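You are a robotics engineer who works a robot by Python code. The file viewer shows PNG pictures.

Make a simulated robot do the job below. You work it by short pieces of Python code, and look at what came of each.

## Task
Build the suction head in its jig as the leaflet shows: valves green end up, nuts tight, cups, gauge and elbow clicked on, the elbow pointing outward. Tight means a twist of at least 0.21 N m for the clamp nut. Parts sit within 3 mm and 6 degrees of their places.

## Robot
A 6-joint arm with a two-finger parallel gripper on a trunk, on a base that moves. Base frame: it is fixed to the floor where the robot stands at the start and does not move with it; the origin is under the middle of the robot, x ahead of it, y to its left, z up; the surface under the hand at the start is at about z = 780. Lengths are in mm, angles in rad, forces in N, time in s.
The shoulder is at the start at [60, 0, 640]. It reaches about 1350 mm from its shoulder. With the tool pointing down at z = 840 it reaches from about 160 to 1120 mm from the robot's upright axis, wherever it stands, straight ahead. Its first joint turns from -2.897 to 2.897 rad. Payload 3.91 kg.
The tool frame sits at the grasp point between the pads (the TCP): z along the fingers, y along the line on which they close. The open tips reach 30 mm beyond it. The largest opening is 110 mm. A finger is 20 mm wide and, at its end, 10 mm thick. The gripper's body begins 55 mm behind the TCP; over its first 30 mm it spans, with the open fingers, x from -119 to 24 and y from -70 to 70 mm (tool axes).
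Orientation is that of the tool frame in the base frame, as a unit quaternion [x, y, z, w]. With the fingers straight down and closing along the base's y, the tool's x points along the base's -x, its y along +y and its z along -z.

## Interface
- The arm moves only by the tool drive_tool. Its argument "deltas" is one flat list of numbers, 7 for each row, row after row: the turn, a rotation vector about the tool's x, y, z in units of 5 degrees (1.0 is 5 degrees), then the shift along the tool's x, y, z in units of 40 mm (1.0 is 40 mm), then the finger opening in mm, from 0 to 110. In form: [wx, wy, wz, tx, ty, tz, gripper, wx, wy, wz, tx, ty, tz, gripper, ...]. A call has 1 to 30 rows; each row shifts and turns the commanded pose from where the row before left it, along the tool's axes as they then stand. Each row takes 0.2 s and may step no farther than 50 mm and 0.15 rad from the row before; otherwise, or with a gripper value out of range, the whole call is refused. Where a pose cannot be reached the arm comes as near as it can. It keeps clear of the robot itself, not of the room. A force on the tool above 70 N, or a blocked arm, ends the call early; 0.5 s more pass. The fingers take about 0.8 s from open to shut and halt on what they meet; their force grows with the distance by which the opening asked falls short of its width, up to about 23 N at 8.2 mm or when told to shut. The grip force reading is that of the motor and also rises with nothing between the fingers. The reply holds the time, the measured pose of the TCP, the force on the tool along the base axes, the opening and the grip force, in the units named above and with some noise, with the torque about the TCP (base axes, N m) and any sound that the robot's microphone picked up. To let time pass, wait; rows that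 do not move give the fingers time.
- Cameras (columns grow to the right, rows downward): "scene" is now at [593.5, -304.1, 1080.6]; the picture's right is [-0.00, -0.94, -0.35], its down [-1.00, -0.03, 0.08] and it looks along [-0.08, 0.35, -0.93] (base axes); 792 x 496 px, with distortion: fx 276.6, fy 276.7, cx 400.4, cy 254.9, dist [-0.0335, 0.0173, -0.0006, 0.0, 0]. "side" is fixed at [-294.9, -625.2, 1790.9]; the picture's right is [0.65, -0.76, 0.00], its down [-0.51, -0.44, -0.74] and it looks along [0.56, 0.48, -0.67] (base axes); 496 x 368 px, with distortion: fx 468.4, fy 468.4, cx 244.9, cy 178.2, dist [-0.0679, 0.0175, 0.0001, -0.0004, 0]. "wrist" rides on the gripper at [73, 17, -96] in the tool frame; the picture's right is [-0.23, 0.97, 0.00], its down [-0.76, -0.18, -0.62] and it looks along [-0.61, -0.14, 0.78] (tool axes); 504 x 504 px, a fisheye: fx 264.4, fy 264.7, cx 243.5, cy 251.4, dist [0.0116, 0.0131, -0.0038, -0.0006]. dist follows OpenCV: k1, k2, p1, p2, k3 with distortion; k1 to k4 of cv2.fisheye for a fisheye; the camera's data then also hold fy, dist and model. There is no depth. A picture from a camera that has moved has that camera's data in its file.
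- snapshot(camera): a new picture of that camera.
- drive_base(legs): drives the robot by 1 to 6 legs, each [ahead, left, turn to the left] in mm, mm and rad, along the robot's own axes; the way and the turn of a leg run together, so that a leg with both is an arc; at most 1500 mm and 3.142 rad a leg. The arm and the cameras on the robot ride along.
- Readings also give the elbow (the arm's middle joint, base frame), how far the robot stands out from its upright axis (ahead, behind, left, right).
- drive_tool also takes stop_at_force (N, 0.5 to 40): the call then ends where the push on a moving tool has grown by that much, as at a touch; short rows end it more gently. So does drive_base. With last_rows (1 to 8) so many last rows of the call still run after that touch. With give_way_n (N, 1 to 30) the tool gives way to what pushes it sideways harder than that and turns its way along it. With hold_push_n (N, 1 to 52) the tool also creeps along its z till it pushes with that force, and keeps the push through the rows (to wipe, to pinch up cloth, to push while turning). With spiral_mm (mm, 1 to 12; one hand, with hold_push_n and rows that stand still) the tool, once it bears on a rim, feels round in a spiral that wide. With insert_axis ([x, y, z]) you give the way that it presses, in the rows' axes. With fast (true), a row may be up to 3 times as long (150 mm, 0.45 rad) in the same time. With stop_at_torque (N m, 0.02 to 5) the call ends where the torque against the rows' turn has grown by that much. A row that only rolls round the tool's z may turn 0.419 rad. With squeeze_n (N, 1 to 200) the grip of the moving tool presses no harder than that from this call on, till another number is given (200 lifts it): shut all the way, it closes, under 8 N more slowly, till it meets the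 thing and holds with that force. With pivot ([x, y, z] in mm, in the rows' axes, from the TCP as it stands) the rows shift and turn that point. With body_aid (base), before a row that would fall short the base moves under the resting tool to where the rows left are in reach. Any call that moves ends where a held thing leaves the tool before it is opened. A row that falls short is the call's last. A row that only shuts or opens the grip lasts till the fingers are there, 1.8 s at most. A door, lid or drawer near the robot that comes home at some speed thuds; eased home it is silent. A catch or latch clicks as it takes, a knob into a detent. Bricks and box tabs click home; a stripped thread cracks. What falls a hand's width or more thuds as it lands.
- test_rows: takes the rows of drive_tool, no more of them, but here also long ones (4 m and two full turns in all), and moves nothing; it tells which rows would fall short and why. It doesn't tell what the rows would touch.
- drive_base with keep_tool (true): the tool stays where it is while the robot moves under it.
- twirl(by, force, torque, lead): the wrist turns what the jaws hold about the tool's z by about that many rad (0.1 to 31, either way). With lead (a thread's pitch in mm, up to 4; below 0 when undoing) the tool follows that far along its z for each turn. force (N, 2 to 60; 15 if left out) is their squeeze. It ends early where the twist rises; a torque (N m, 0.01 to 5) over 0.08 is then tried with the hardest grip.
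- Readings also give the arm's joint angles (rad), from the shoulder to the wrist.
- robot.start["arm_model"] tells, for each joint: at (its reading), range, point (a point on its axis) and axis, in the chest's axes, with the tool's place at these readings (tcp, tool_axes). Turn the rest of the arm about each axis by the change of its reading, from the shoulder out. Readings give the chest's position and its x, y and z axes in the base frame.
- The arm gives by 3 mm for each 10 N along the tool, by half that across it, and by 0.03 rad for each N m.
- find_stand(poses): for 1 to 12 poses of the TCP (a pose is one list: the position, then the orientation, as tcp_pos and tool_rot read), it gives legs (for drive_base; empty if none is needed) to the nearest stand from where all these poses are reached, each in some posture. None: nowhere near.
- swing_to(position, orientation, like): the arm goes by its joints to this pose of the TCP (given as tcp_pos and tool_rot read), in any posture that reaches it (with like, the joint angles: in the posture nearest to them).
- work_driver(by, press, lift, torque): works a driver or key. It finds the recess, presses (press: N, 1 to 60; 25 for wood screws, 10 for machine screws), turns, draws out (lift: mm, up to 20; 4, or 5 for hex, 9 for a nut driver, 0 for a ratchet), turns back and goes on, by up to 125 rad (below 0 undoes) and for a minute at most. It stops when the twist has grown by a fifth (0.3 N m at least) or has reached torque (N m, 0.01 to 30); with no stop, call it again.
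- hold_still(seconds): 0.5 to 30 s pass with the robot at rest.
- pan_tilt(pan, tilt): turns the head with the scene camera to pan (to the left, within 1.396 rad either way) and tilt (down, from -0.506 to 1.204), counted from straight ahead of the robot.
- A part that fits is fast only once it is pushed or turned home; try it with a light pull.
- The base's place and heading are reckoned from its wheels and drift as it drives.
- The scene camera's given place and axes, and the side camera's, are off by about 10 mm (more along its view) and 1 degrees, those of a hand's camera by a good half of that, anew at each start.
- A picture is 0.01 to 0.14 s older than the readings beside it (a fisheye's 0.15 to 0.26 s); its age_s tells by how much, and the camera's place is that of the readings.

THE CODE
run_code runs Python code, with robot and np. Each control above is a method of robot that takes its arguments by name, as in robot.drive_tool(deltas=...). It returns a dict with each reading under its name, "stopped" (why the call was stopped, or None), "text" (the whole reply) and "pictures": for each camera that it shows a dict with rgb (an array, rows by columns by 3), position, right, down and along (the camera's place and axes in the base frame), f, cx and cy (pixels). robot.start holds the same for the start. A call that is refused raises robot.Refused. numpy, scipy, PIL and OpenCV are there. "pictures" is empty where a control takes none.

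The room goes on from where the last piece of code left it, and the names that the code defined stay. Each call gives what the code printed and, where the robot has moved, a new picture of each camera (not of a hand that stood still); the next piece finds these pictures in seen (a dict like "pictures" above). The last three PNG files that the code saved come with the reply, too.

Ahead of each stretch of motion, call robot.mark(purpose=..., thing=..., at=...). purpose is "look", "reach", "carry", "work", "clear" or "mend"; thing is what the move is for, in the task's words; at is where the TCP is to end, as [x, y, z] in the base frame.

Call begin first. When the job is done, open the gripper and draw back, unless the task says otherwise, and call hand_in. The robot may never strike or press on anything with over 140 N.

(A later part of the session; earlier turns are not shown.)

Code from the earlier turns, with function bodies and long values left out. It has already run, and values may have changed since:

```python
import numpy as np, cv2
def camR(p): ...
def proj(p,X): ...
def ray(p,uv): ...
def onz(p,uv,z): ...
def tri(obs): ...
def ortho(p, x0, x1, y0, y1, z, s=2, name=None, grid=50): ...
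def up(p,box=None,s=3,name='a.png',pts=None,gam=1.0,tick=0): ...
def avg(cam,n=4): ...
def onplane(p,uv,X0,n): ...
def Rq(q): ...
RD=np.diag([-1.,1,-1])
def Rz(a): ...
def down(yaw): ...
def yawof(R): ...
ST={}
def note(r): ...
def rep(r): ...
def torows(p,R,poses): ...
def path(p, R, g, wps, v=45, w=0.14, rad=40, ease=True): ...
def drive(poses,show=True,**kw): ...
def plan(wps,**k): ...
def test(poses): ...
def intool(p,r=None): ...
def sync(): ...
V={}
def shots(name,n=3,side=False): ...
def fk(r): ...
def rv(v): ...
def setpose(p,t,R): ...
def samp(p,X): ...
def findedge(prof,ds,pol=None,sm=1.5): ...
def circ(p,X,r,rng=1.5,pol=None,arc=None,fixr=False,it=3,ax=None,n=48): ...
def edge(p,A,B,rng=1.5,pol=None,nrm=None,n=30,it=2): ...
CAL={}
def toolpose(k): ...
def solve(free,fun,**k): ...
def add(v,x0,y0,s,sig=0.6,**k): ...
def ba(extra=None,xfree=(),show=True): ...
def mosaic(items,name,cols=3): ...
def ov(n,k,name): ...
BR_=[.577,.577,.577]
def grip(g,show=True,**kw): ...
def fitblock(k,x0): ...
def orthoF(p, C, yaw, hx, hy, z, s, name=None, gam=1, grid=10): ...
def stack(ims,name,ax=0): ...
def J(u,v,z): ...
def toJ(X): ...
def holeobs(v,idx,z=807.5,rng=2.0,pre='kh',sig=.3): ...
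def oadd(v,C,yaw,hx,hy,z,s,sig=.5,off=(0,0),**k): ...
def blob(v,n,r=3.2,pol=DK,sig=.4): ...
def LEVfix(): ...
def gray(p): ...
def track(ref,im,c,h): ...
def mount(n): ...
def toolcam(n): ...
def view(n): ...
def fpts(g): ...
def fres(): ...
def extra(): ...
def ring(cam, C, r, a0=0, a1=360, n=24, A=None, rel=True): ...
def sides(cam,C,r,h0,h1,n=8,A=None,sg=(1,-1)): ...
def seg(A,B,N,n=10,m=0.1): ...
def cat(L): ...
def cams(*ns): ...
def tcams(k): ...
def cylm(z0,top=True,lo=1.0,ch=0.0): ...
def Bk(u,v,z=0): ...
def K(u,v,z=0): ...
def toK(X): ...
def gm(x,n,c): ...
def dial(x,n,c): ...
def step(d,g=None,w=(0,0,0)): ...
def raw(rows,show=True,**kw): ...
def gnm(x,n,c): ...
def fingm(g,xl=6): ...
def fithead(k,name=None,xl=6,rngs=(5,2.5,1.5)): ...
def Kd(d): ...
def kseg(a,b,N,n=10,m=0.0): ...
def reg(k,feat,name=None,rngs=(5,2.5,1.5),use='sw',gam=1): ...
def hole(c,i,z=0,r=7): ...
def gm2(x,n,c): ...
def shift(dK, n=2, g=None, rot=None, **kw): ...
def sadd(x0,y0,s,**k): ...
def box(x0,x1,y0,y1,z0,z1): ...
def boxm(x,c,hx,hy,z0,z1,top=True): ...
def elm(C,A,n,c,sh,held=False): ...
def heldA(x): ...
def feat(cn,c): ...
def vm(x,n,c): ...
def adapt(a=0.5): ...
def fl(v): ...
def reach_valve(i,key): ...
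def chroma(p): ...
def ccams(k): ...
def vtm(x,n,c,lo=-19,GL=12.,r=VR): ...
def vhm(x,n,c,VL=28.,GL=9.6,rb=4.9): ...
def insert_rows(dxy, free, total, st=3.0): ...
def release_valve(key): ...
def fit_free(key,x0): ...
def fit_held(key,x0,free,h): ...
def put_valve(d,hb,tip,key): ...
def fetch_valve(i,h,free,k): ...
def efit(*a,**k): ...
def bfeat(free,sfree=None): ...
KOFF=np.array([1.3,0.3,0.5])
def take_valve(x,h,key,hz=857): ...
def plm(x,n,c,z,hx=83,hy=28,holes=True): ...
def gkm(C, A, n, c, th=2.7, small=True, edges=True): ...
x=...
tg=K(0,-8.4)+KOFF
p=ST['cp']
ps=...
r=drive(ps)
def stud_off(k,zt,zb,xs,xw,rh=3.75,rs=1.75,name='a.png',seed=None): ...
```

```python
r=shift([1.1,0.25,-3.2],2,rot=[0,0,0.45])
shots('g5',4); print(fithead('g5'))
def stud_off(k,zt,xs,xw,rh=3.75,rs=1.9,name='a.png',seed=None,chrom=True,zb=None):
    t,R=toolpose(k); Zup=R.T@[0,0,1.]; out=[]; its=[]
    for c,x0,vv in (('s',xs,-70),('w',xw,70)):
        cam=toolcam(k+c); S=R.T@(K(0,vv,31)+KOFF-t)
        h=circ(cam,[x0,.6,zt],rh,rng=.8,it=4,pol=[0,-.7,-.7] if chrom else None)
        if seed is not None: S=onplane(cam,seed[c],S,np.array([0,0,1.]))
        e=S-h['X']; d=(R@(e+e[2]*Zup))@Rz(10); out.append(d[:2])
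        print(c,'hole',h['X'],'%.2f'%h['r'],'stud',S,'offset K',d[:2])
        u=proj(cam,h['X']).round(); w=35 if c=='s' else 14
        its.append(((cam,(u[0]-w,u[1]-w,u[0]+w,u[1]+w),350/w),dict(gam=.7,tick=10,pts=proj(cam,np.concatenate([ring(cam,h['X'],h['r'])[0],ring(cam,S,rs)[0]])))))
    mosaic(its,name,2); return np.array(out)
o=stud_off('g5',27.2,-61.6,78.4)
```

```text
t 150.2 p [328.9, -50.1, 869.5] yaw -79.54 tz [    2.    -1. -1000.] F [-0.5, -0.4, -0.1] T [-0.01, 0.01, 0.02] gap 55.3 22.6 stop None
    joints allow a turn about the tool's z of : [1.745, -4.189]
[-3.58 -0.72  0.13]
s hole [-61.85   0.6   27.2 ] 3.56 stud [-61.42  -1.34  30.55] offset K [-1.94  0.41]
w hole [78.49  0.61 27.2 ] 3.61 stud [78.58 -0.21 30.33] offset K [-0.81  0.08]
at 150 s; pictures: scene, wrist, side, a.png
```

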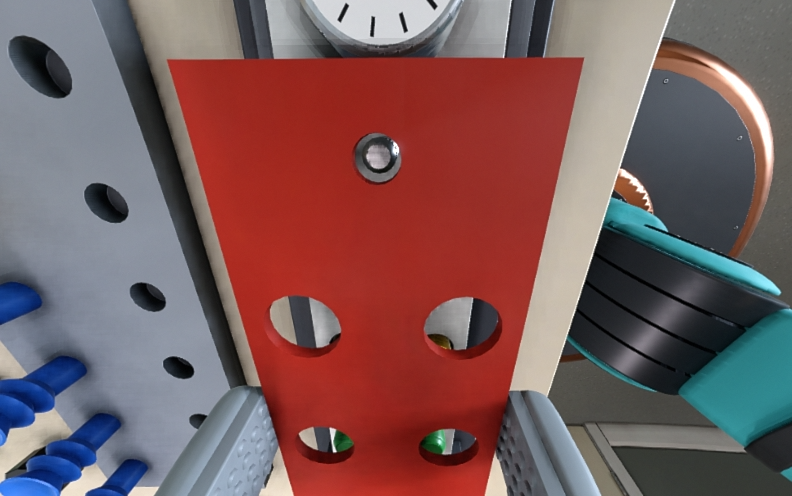

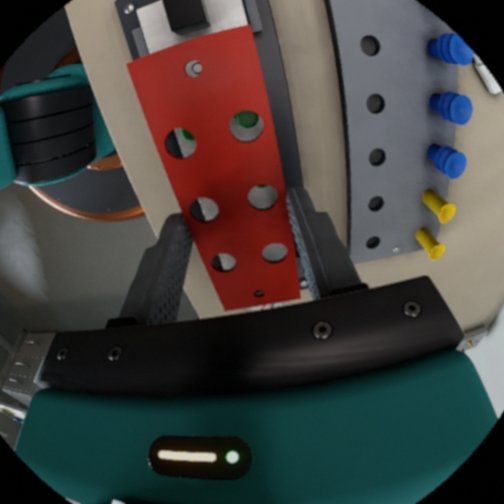

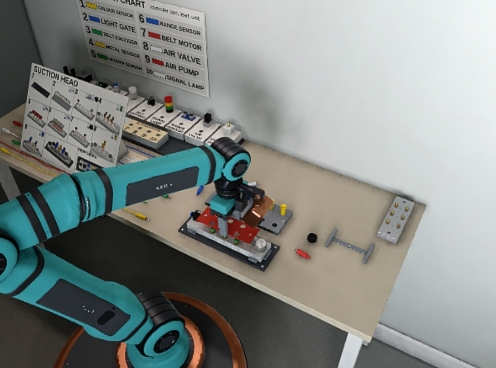

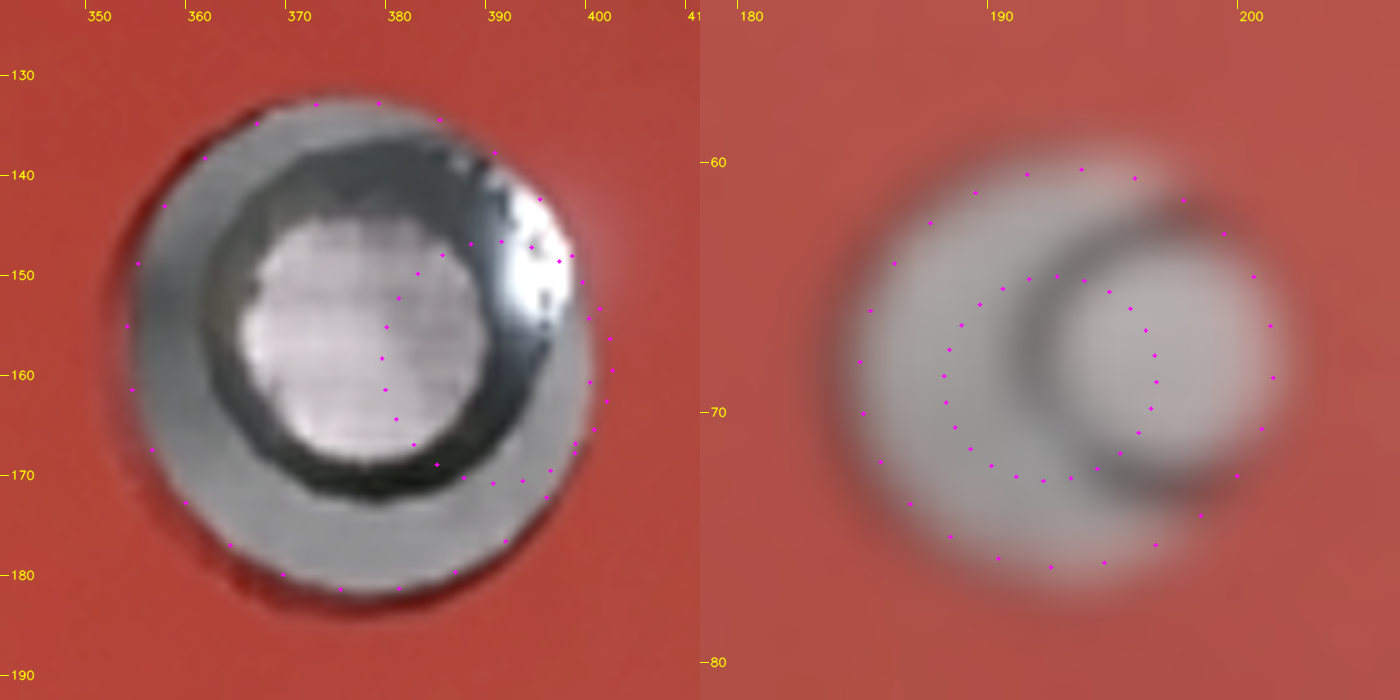

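```python
o=stud_off('g5',27.2,-61.6,78.4,seed={'s':[377.6,156],'w':[197.3,67.8]},name=None or 'a.png')
print(ST['cp'],ST['p'])
```

```text
s hole [-61.85   0.6   27.2 ] 3.56 stud [-61.88   0.9   30.55] offset K [ 0.3  -0.04]
w hole [78.49  0.61 27.2 ] 3.61 stud [78.31  1.94 30.33] offset K [ 1.33 -0.17]
[328.45 -49.99 871.76] [328.9 -50.1 869.5]
at 150 s; pictures: a.png
```

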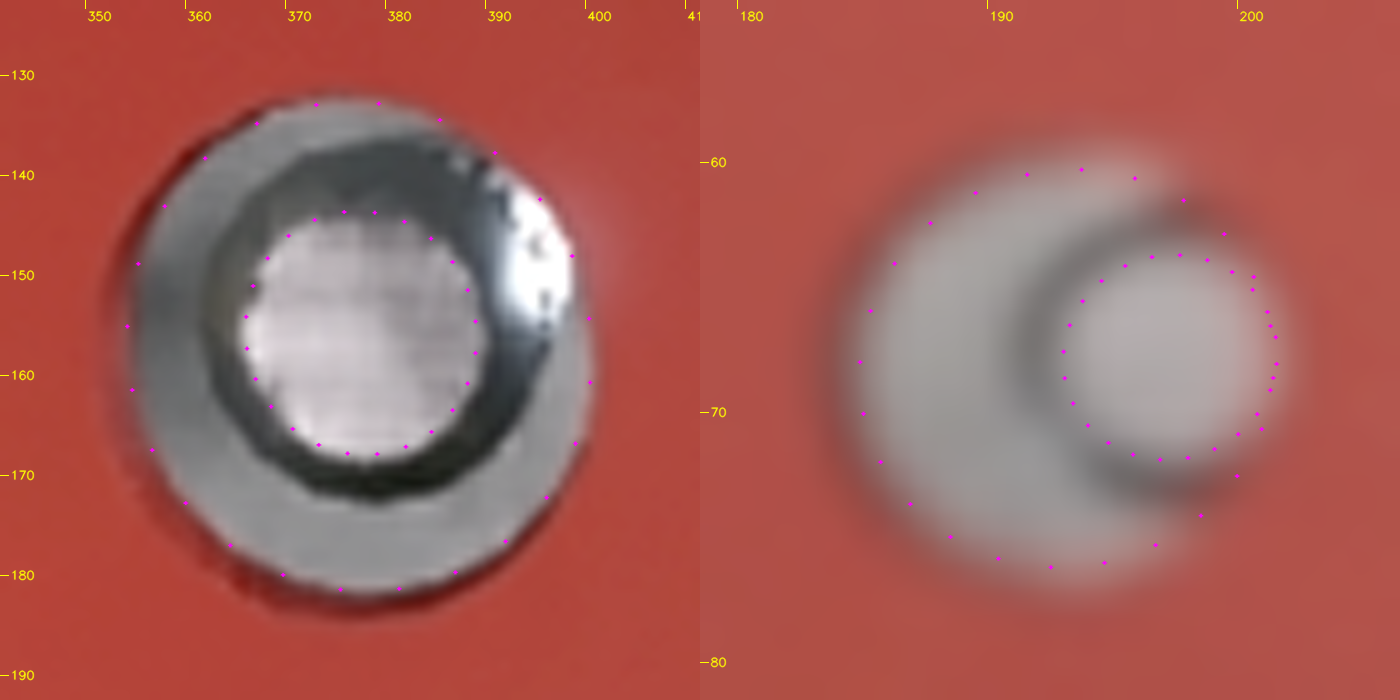

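```python
Rt=ST['R'].T
rows=[step(Rt@Kd([0.7,-.1,0]),w=Rt@[0,0,-.33]),step(Rt@Kd([0,0,-1.5])),step(Rt@Kd([0,0,-2]))]+[step(Rt@Kd([0,0,-3.3]))]*9
r=raw(rows,stop_at_force=4.5)
shots('g6',3)
```

```text
t 153.0 p [329.8, -50.0, 837.1] yaw -79.70 tz [   -1.    -2. -1000.] F [-0.7, 0.0, 1.1] T [-0.06, 0.02, -0.09] gap 55.3 22.5 stop None
    joints allow a turn about the tool's z of : [1.745, -4.189]
at 153 s; pictures: scene, wrist, side
```

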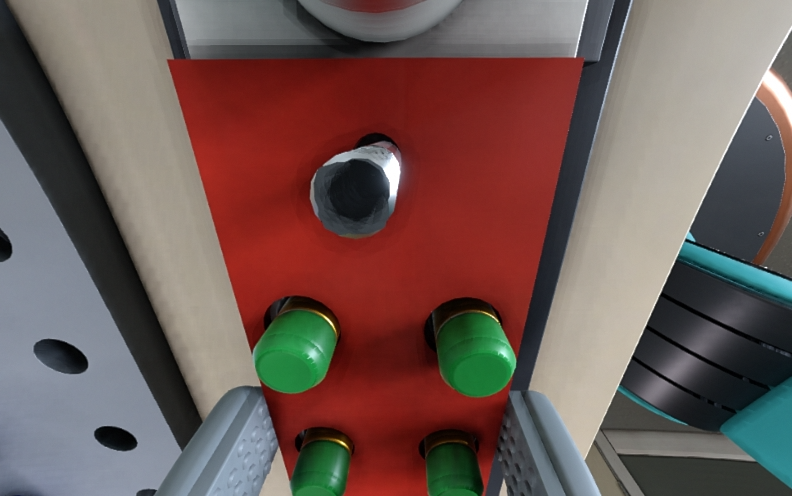

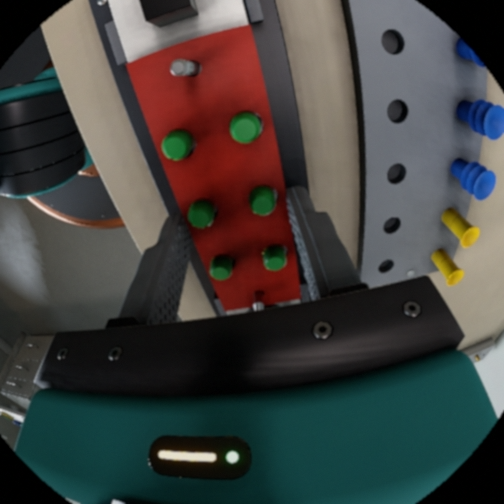

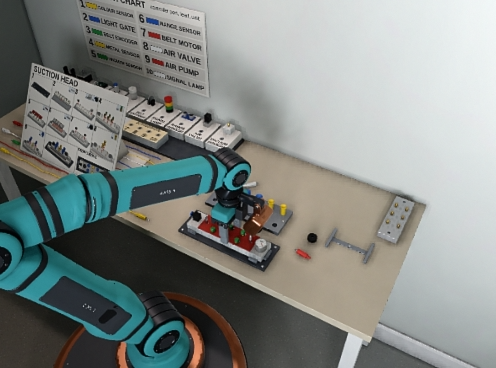

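```python
robot.mark(purpose="clear",thing="gasket",at=[329,-50,880])
r=grip(72); adapt(.4)
PC_=np.array([692.4,-365.5,798.3]); pu=Rz(8.9)[:,0]; tg=PC_-8*pu; p=ST['cp']
robot.mark(purpose="reach",thing="cup plate",at=fl([tg[0],tg[1],813]))
ps=plan([([p[0],p[1],885],None,72,25),([tg[0]-12,tg[1]+6,885],down(-171.1),72,42),([tg[0],tg[1],852],None,72,15)],rad=20,w=0.149)
test(ps); r=drive(ps); adapt(.4); print(r['stands out']); shots('h1',3); print(fithead('h1'))
def ptm(C,A,n,c,edges=True,nip=None):
    q=lambda a,b,z=0:C+A@[a,b,z]; L=[]
    for a in (70,-70): L.append(ring(c,q(a,0),3.75,0,360,16,A))
    L+=[seg(q(-80,s*28),q(-18,s*28),s*A[:,1],10,0) for s in (1,-1)]+[seg(q(18,s*28),q(80,s*28),s*A[:,1],10,0) for s in (1,-1)]
    L+=[seg(q(s*83,-26),q(s*83,26),s*A[:,0],8,0) for s in (1,-1)]
    return L
xp=efit(cams('h1s','h1w'),lambda x,n,c:ptm(x[:3],Rz(x[3]),n,c),[*PC_,8.9],rngs=(7,4,2,1.5),name='a.png',pad=20)
```

```text
t 153.9 p [329.3, -50.5, 837.0] yaw -79.77 tz [    2.    -1. -1000.] F [-0.2, 0.1, -0.4] T [0.02, 0.02, -0.01] gap 72.5 0.1 stop None
    mean force : [-0.58, -0.33, 0.35]
    joints allow a turn about the tool's z of : [1.745, -4.189]
  M-C [ 0.17 -0.56 -1.56] [-0.77 -0.92  1.41]
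17 every row is in reach
t 158.0 p [685.1, -366.1, 851.5] yaw -170.82 tz [    0.     0. -1000.] F [-0.7, 0.2, 0.3] T [0.02, 0.0, -0.01] gap 72.5 0.0 stop None
    joints allow a turn about the tool's z of : [0.524, -5.411]
  M-C [ 0.6   0.64 -0.5 ] [0.  0.  4.8]
[787.0, 305.0, 305.0, 431.0]
[ 0.66 -3.64 -0.48]
fit [ 692.15 -365.07  797.67    8.94] {'h1s': 0.29, 'h1w': 0.25}
at 158 s; pictures: scene, wrist, side, a.png
```

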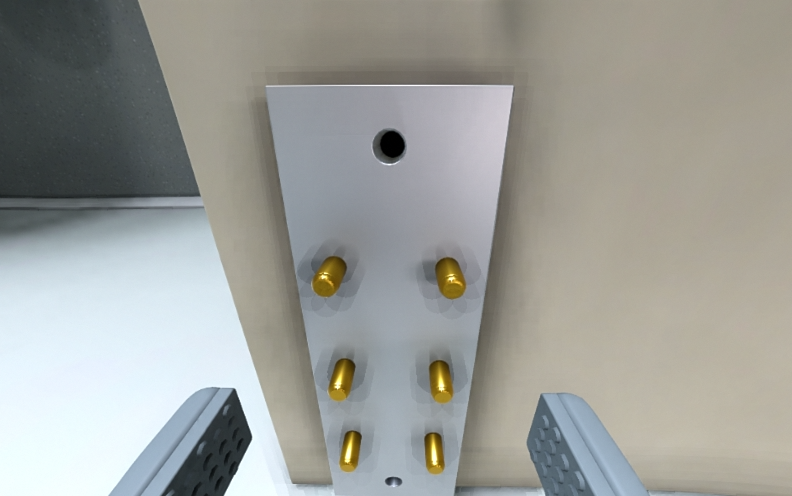

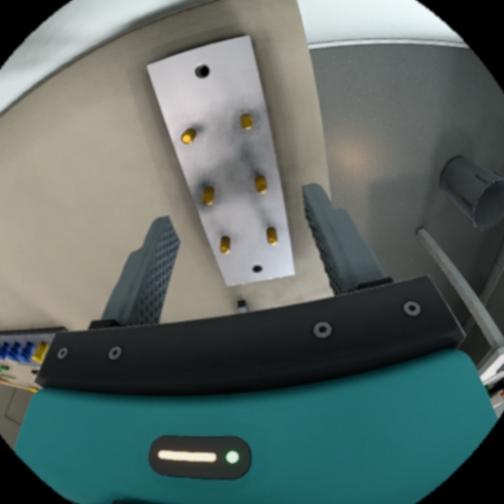

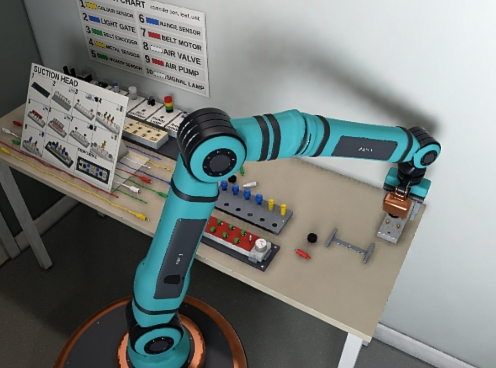

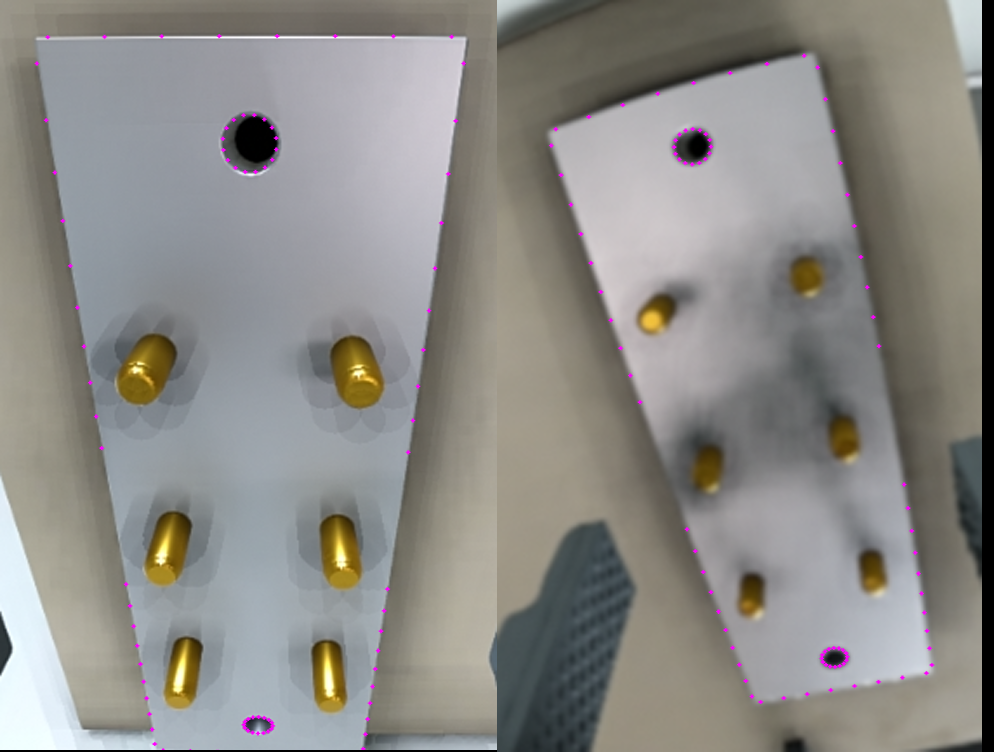

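```python
for a,b in ((-38,16),(0,-16)):
    q=xp[:3]+Rz(xp[3])@[a,b,0]
    x=efit({n:chroma(c) for n,c in cams('h1s').items()},cylm(xp[2]),[q[0],q[1],xp[2]+9,3],rngs=(6,3,2),name='c.png'); print(Rz(-xp[3])@(x[:3]-xp[:3]))
tg=xp[:3]-8*pu; d=tg-ST['p']; c=ST['cp']+[d[0],d[1],0]
r=drive(plan([([c[0],c[1],813],down(-171.1),66,14)]))
r=grip(0)
if 52<r['finger_gap']<58:
    shots('h2',2); adapt(.4)
    tg=K(0,-8)+KOFF+[.6,0,0]; p=ST['cp']
    robot.mark(purpose="carry",thing="cup plate",at=fl([tg[0],tg[1],844]))
    ps=plan([([p[0]-2,p[1],p[2]+14],None,0,9),([p[0]-40,p[1]+20,888],None,0,24),([tg[0]+15,tg[1]-14,893],down(-79.8),0,34),([tg[0],tg[1],891],None,0,15),([tg[0],tg[1],878],None,0,8)],rad=20,w=0.13); print(len(ps))
    r=drive(ps); adapt(.4); shots('h3',4,True); print(fithead('h3'))
    xq=efit(tcams('h3'),lambda x,n,c:ptm(x[:3],rv([x[3],x[4],x[5]])@RD,n,c),[8,0,15,0,0,0],rngs=(8,4,2,1.5),prior=[3,3,3,.03,.03,.02],name='a.png',pad=20); print(xq[3:]*1000)
```

```text
fit [ 652.51 -354.86  808.2     3.29] {'h1s': 0.09}
[-37.57  16.25  10.52]
fit [ 695.14 -380.89  808.5     3.2 ] {'h1s': 0.2}
[  0.5  -16.09  10.83]
t 159.6 p [684.8, -366.7, 812.3] yaw -171.17 tz [   -2.     2. -1000.] F [0.3, 0.0, 0.0] T [0.02, 0.01, -0.02] gap 66.2 0.0 stop None
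    joints allow a turn about the tool's z of : [0.524, -5.411]
t 160.6 p [685.2, -366.5, 812.2] yaw -171.28 tz [   -4.     2. -1000.] F [1.5, -0.2, -1.1] T [-0.03, 0.01, -0.01] gap 55.8 22.8 stop None
    mean force : [-0.06, -0.07, 1.15]
    joints allow a turn about the tool's z of : [0.524, -5.411]
  M-C [ 1.32  0.19 -0.8 ] [ 1.68  4.14 -3.17]
22
t 166.1 p [328.2, -50.1, 877.0] yaw -79.77 tz [    3.     0. -1000.] F [-0.9, 0.2, -3.6] T [-0.03, 0.0, 0.0] gap 55.8 22.7 stop None
    joints allow a turn about the tool's z of : [1.745, -4.189]
  M-C [-0.42 -0.38 -1.  ] [ 0.25 -2.82  0.48]
[-3.03 -1.78  0.35]
fit [ 7.66  0.38 14.95 -0.01 -0.   -0.01] {'h3s': 1.02, 'h3w': 0.53}
[-9.51 -2.66 -7.85]
at 166 s; pictures: scene, wrist, side, c.png, a.png
```

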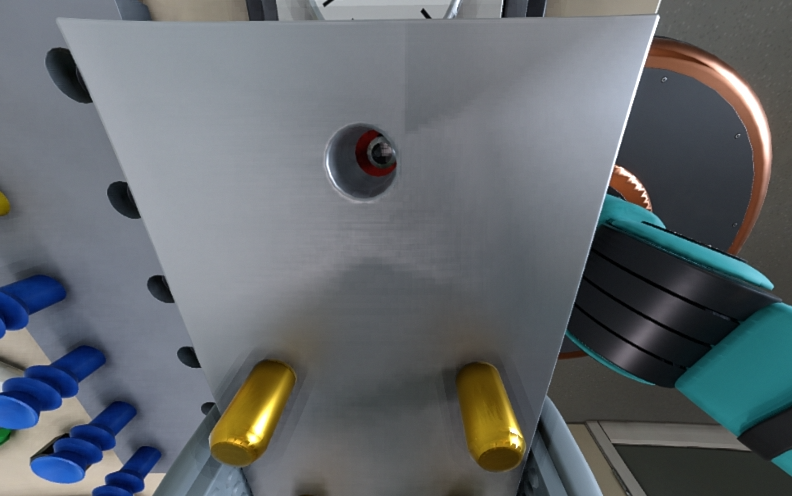

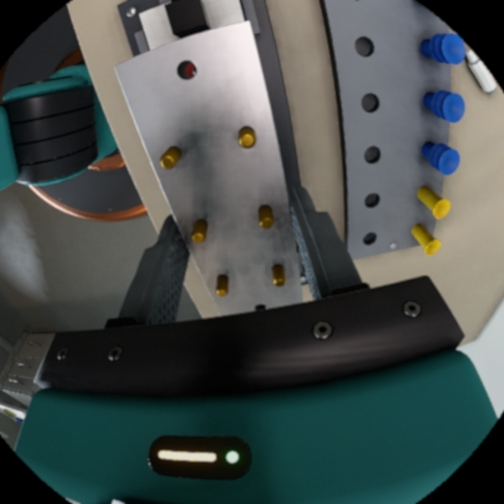

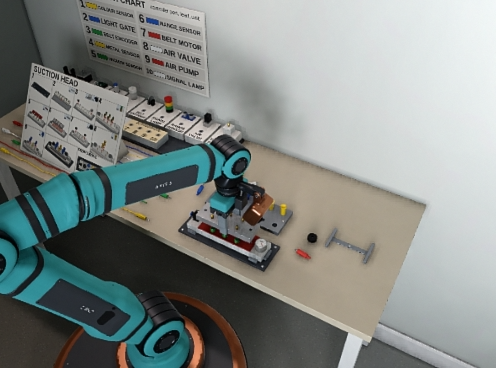

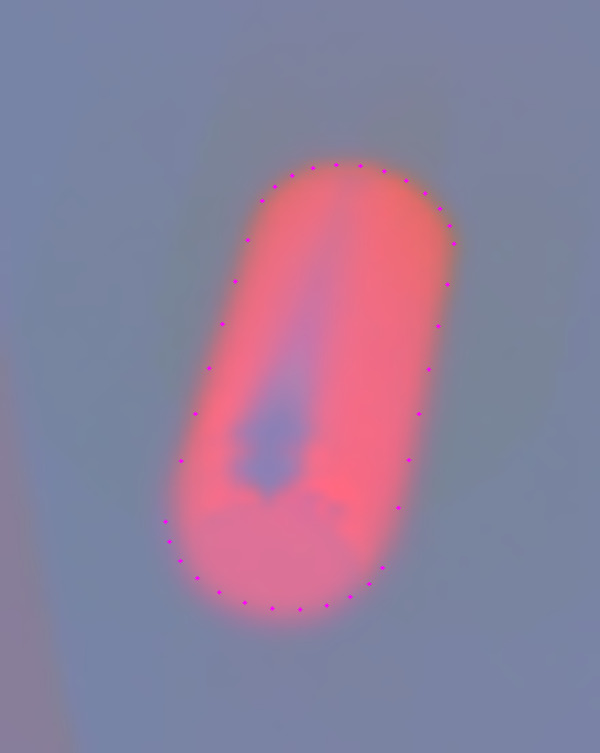

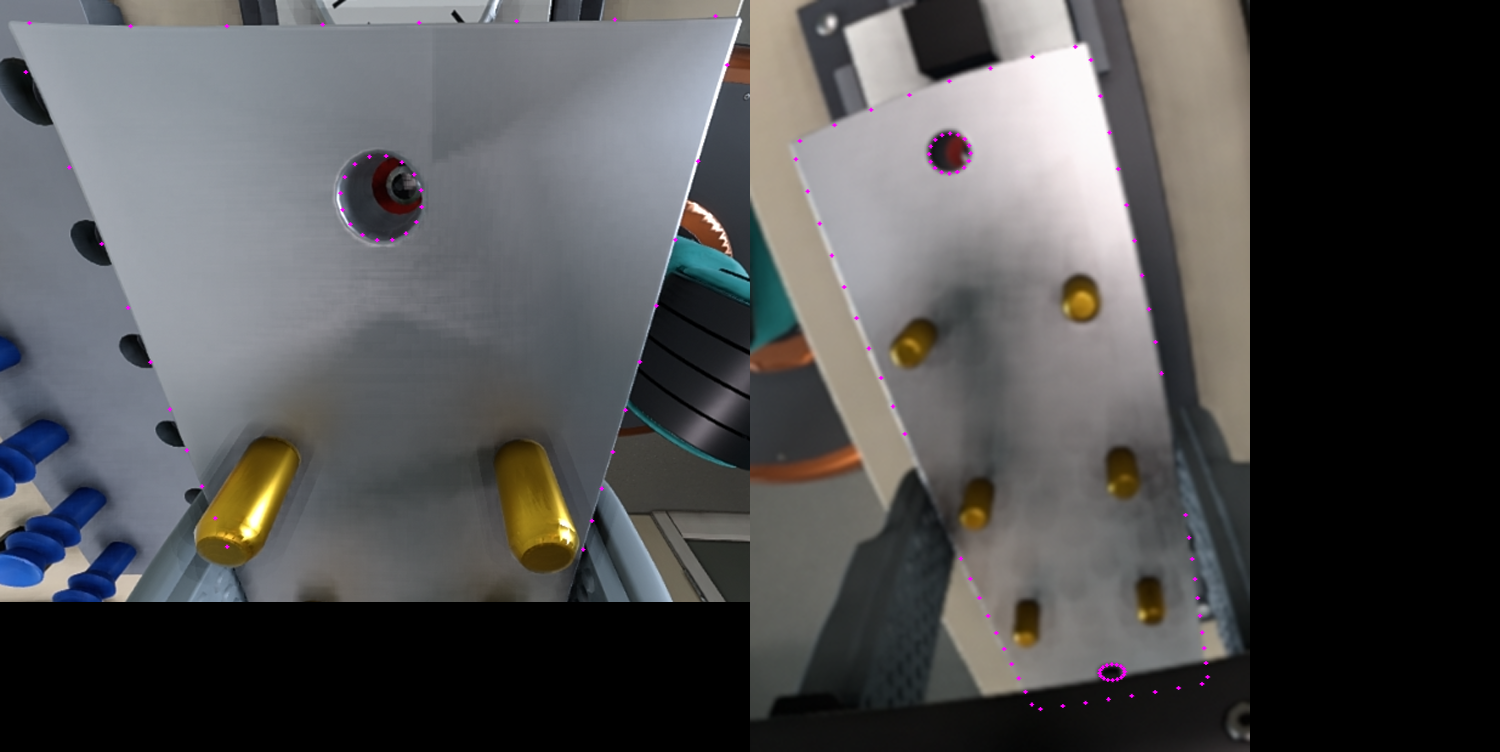

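```python
mosaic([((V['h3s'],(320,115,410,205),8),dict(tick=10,gam=.7)),((V['h3w'],(170,52,206,88),20),dict(tick=5,gam=.6))],'a.png',2)
def featB(cn,c):
    if cn=='s': return [kseg((s*28,-93,0),(s*28,-101,0),(s,0,0),8) for s in (1,-1)]
    return [kseg((s*28,97,0),(s*28,116,0),(s,0,0),10) for s in (1,-1)]+[kseg((-26,118,0),(-14,118,0),(0,1,0),6)]
up(V['h3w'],(100,0,280,80),8,'b.png',pts=proj(view('h3w'),cat(featB('w',None))[0]))
up(V['h3s'],(220,0,580,60),4,'c.png',pts=proj(view('h3s'),cat(featB('s',None))[0]))
```

```text
at 166 s; pictures: a.png, b.png, c.png
```

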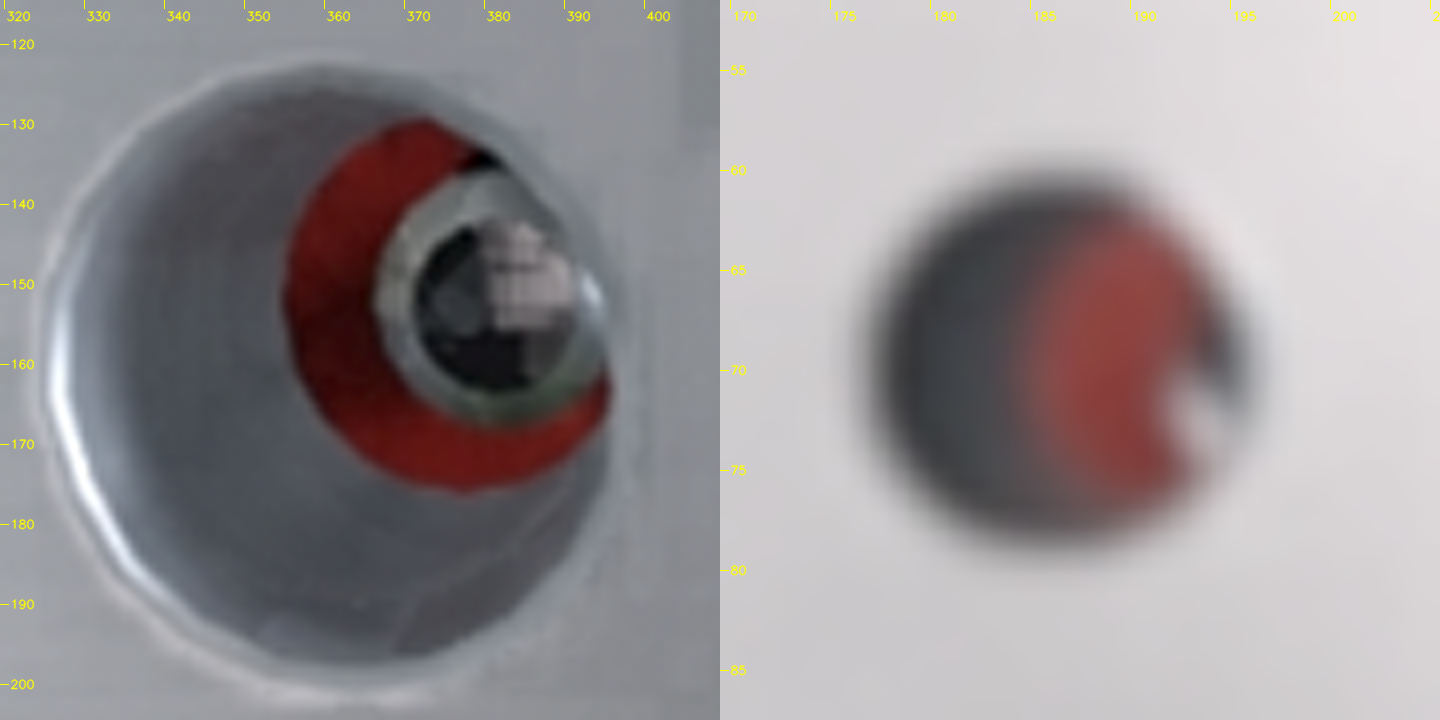

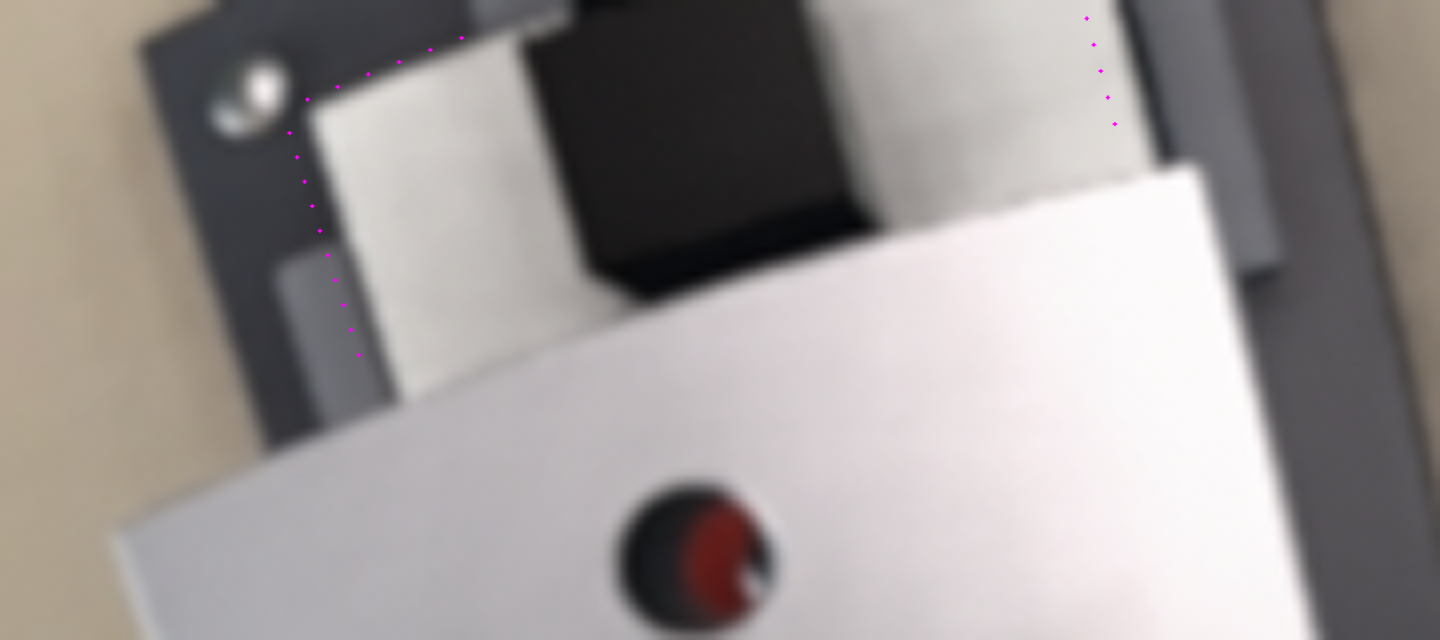

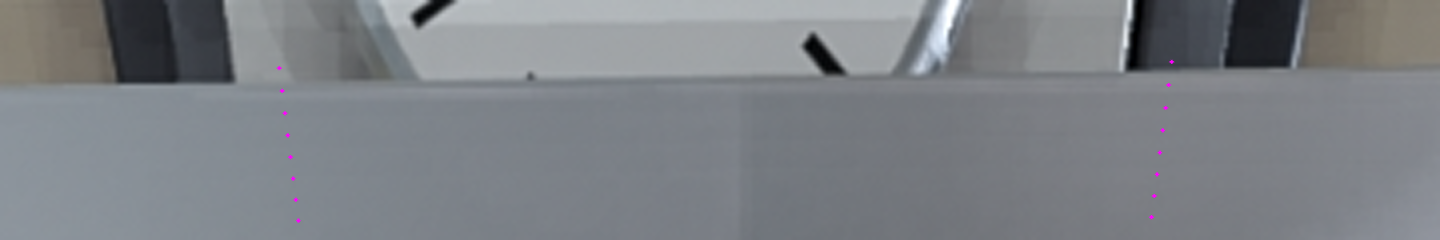

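```python
Zt=np.array([0,0,1.])
def plate_off(k,hs,ss,name=None):
    CAL['T'+k]=np.zeros(6); t,R=toolpose(k); zs=(R.T@(K(0,-70,31)+KOFF-t))[2]
    cs,cw=toolcam(k+'s'),toolcam(k+'w')
    H=onplane(cs,hs,[0,0,33.2],Zt); S=onplane(cs,ss,[0,0,zs],Zt); e=S-H
    dR=((R@e)@Rz(10))[:2]; print('right',H,S,dR)
    h=circ(cw,[77.7,0,15],4.1,rng=1.2,pol=BR_,it=4)
    x=efit(cams(k+'w'),lambda x,n,c:[(P+Kd([x[0],x[1],.7]),T,N) for P,T,N in featB('w',c)],[2,0],rngs=(5,3,1.5),name=name)
    Hb=toK(t+R@(h['X']+[0,0,18.2])); dL=np.array([x[0],70+x[1]])-Hb[:2]; print('left',h['X'],Hb,dL)
    return dR,dL
dR,dL=plate_off('h3',[377.5,152.3],[381.8,152.7],'a.png')
```

```text
right [-62.46   1.07  33.2 ] [-62.1    0.74  37.97] [-0.32  0.36]
fit [ 2.11 -1.09] {'h3w': 0.12}
left [78.05 -0.18 15.  ] [ 1.04 69.7  36.23] [ 1.07 -0.79]
at 166 s; pictures: a.png
```

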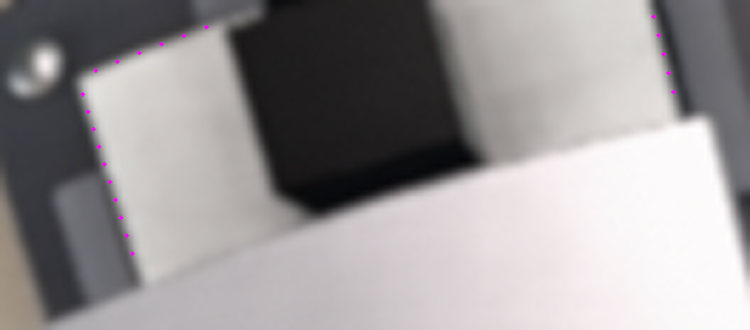

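```python
Rt=ST['R'].T
rows=[step(Rt@Kd([0.35,0,-1.2]),w=Rt@[0,0,-.5]),step(Rt@Kd([0,0,-2]))]+[step(Rt@Kd([0,0,-3.2]))]*9+[step(Rt@Kd([0,0,-1.5]))]*2
r=raw(rows,stop_at_force=9)
shots('h4',3,True)
```

```text
t 169.1 p [328.6, -50.4, 843.5] yaw -80.18 tz [   -1.    -4. -1000.] F [-2.3, 1.7, 0.5] T [-0.16, 0.08, -0.01] gap 55.8 23.4 stop None
    joints allow a turn about the tool's z of : [1.745, -4.189]
at 169 s; pictures: scene, wrist, side
```

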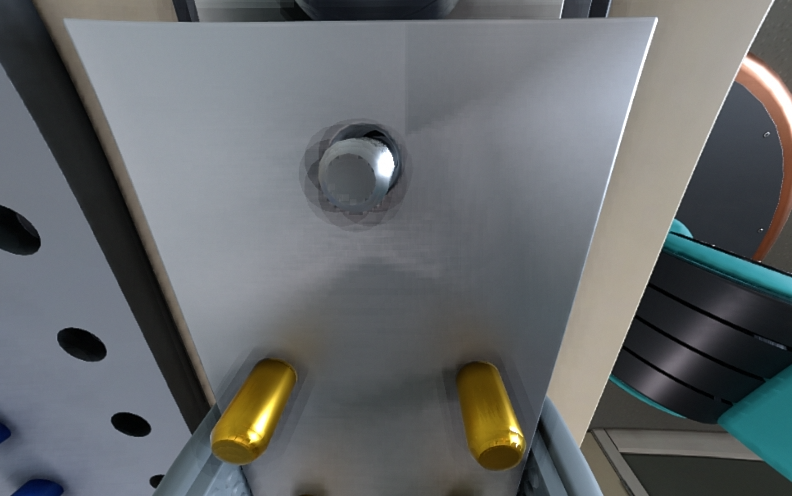

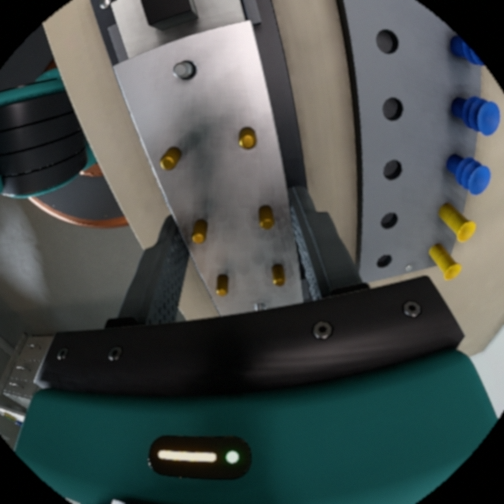

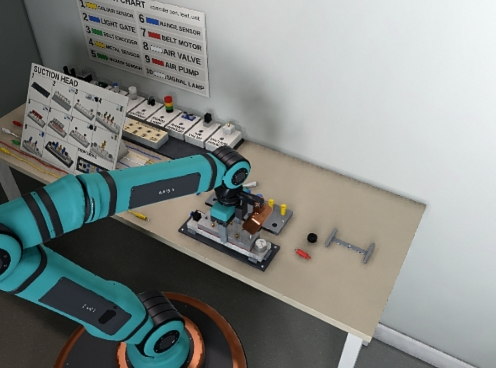

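```python
fithead('K',xl=3)
X1,e=tri([(view('Bs'),(692,277)),(view('0s'),(423,345)),(view('Kw'),(353,110)),(view('Ks'),(237.5,391))]); print(X1,e)
X2,e=tri([(view('As'),(303.5,69.3)),(view('0s'),(215.8,285.7)),(view('Aw'),(310,195))]); print(X2,e)
stack([orthoF(view(v),X1,0,24,24,X1[2],10,gam=.45,grid=5) for v in ('Bs','Ks','g0s')],'a.png',1)
stack([orthoF(view(v),X2,0,24,24,X2[2],10,gam=.45,grid=5) for v in ('As','Aw','a1w')],'b.png',1)
```

```text
[ 477.46 -230.4   803.38] [array([ 19.8, -10.6]), array([5.6, 0.8]), array([ -1.9, -22.9]), array([-15.1,   0. ])]
[512.91 109.16 794.69] [array([0.1, 0.7]), array([ 0.1, -0. ]), array([0.1, 0.3])]
at 169 s; pictures: a.png, b.png
```

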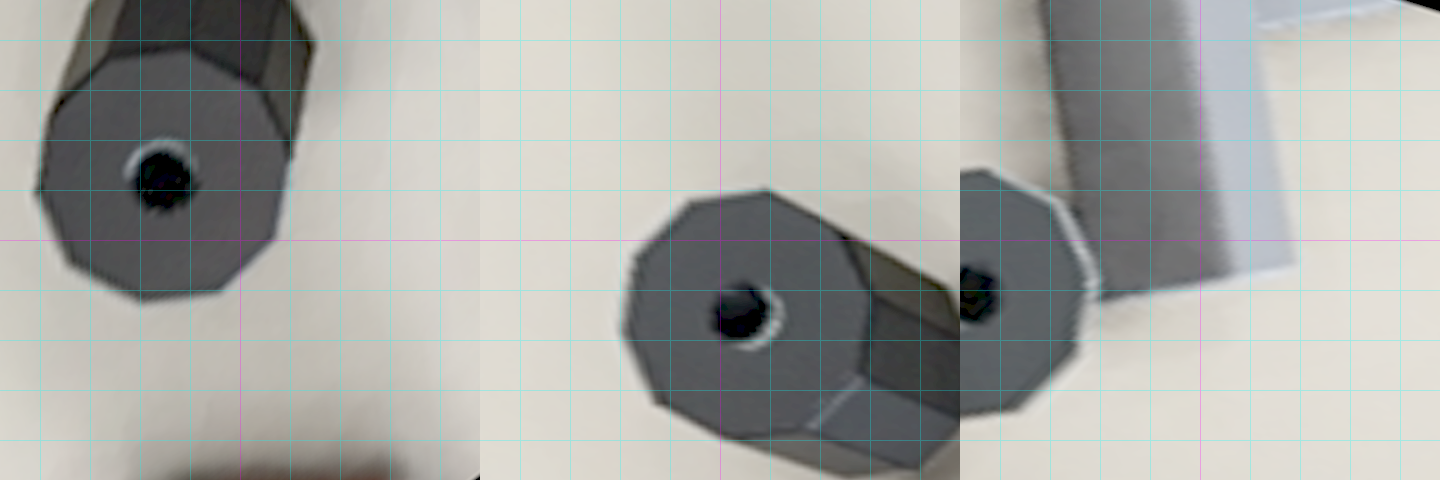

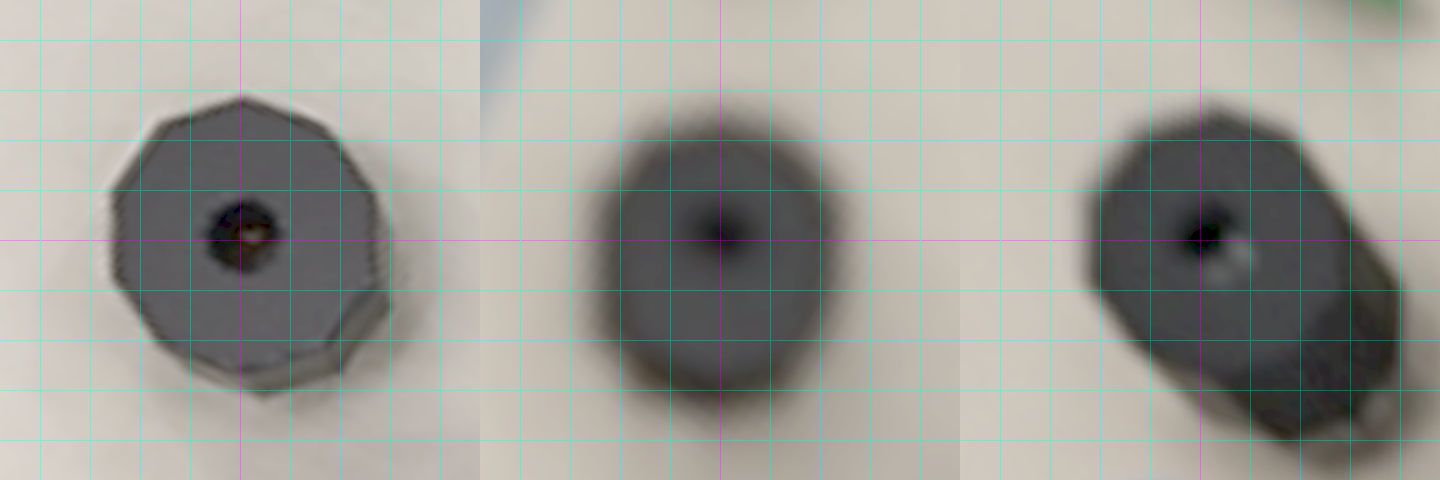

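```python
robot.mark(purpose="clear",thing="cup plate",at=[329,-50,885])
r=grip(68); adapt(.3)
NT=np.array([474.0,-220.5,794.7]); p=ST['cp']
robot.mark(purpose="reach",thing="clamp nut",at=[474,-220.5,812])
ps=plan([([p[0],p[1],890],None,68,25),([NT[0],NT[1],880],down(62),40,40),([NT[0],NT[1],838],None,40,16)],rad=18,w=0.149); print(len(ps))
r=drive(ps); adapt(.4); shots('i1',3); print(fithead('i1'))
def nutm(C,A,n,c,R_=13.6,H=15.,bottom=True,held=False):
    # C top centre, A: x toward a vertex, z up
    L=[]; d=A.T@(c['position']-C); az=np.arctan2(d[1],d[0])
    for i in range(10):
        a,b=np.radians([36*i,36*i+36]); m=(a+b)/2; N=A@[np.cos(m),np.sin(m),0]
        if held and abs(np.sin(m))>.9: continue
        Pa,Pb=[C+R_*(A@[np.cos(t),np.sin(t),0]) for t in (a,b)]
        if np.cos(m-az)<0.2: L.append(seg(Pa,Pb,N,5,.15))
        elif bottom and np.cos(m-az)>0.45: L.append(seg(Pa-H*A[:,2],Pb-H*A[:,2],N,5,.15))
    return L
class Frozen(dict): pass
def nutfit(cs,x0,frame,**k):
    # the choice of edges is frozen at the start values
    sel={}
    def m(x,n,c):
        C,A,R_,H=frame(x); C0,A0,_,_=frame(np.array(x0,float))
        cc=dict(c); cc['position']=C+A@(A0.T@(c['position']-C0))
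        return nutm(C,A,n,cc,R_,H,held=k.get('held',False))
    return efit(cs,m,x0,**{a:b for a,b in k.items() if a!='held'})
xn=nutfit(cams('i1s','i1w'),[*NT,26,13.6,15],lambda x:(x[:3],Rz(x[3]),x[4],x[5]),rngs=(7,4,2,1.5),name='a.png',pad=25,gam=.5)
```

```text
t 169.8 p [329.4, -50.3, 842.9] yaw -80.18 tz [   -1.    -4. -1000.] F [0.4, -0.9, -0.6] T [-0.04, 0.0, -0.02] gap 68.1 0.0 stop None
    mean force : [-0.57, 0.37, 0.27]
    joints allow a turn about the tool's z of : [1.745, -4.189]
  M-C [ 0.66 -0.48  0.3 ] [-4.42  2.18  1.84]
23
t 175.4 p [473.8, -222.4, 838.0] yaw 61.75 tz [    1.     3. -1000.] F [-0.5, -0.7, 0.6] T [0.02, 0.02, 0.0] gap 40.1 0.1 stop None
    joints allow a turn about the tool's z of : [4.538, -1.396]
  M-C [-0.2 -1.9  0. ] [ 2.75 -0.68 -4.35]
[-3.47 -1.65 -0.24]
fit [ 473.99 -221.24  796.86   26.35   13.92   10.32] {'i1s': 0.18, 'i1w': 0.26}
at 175 s; pictures: scene, wrist, side, a.png
```

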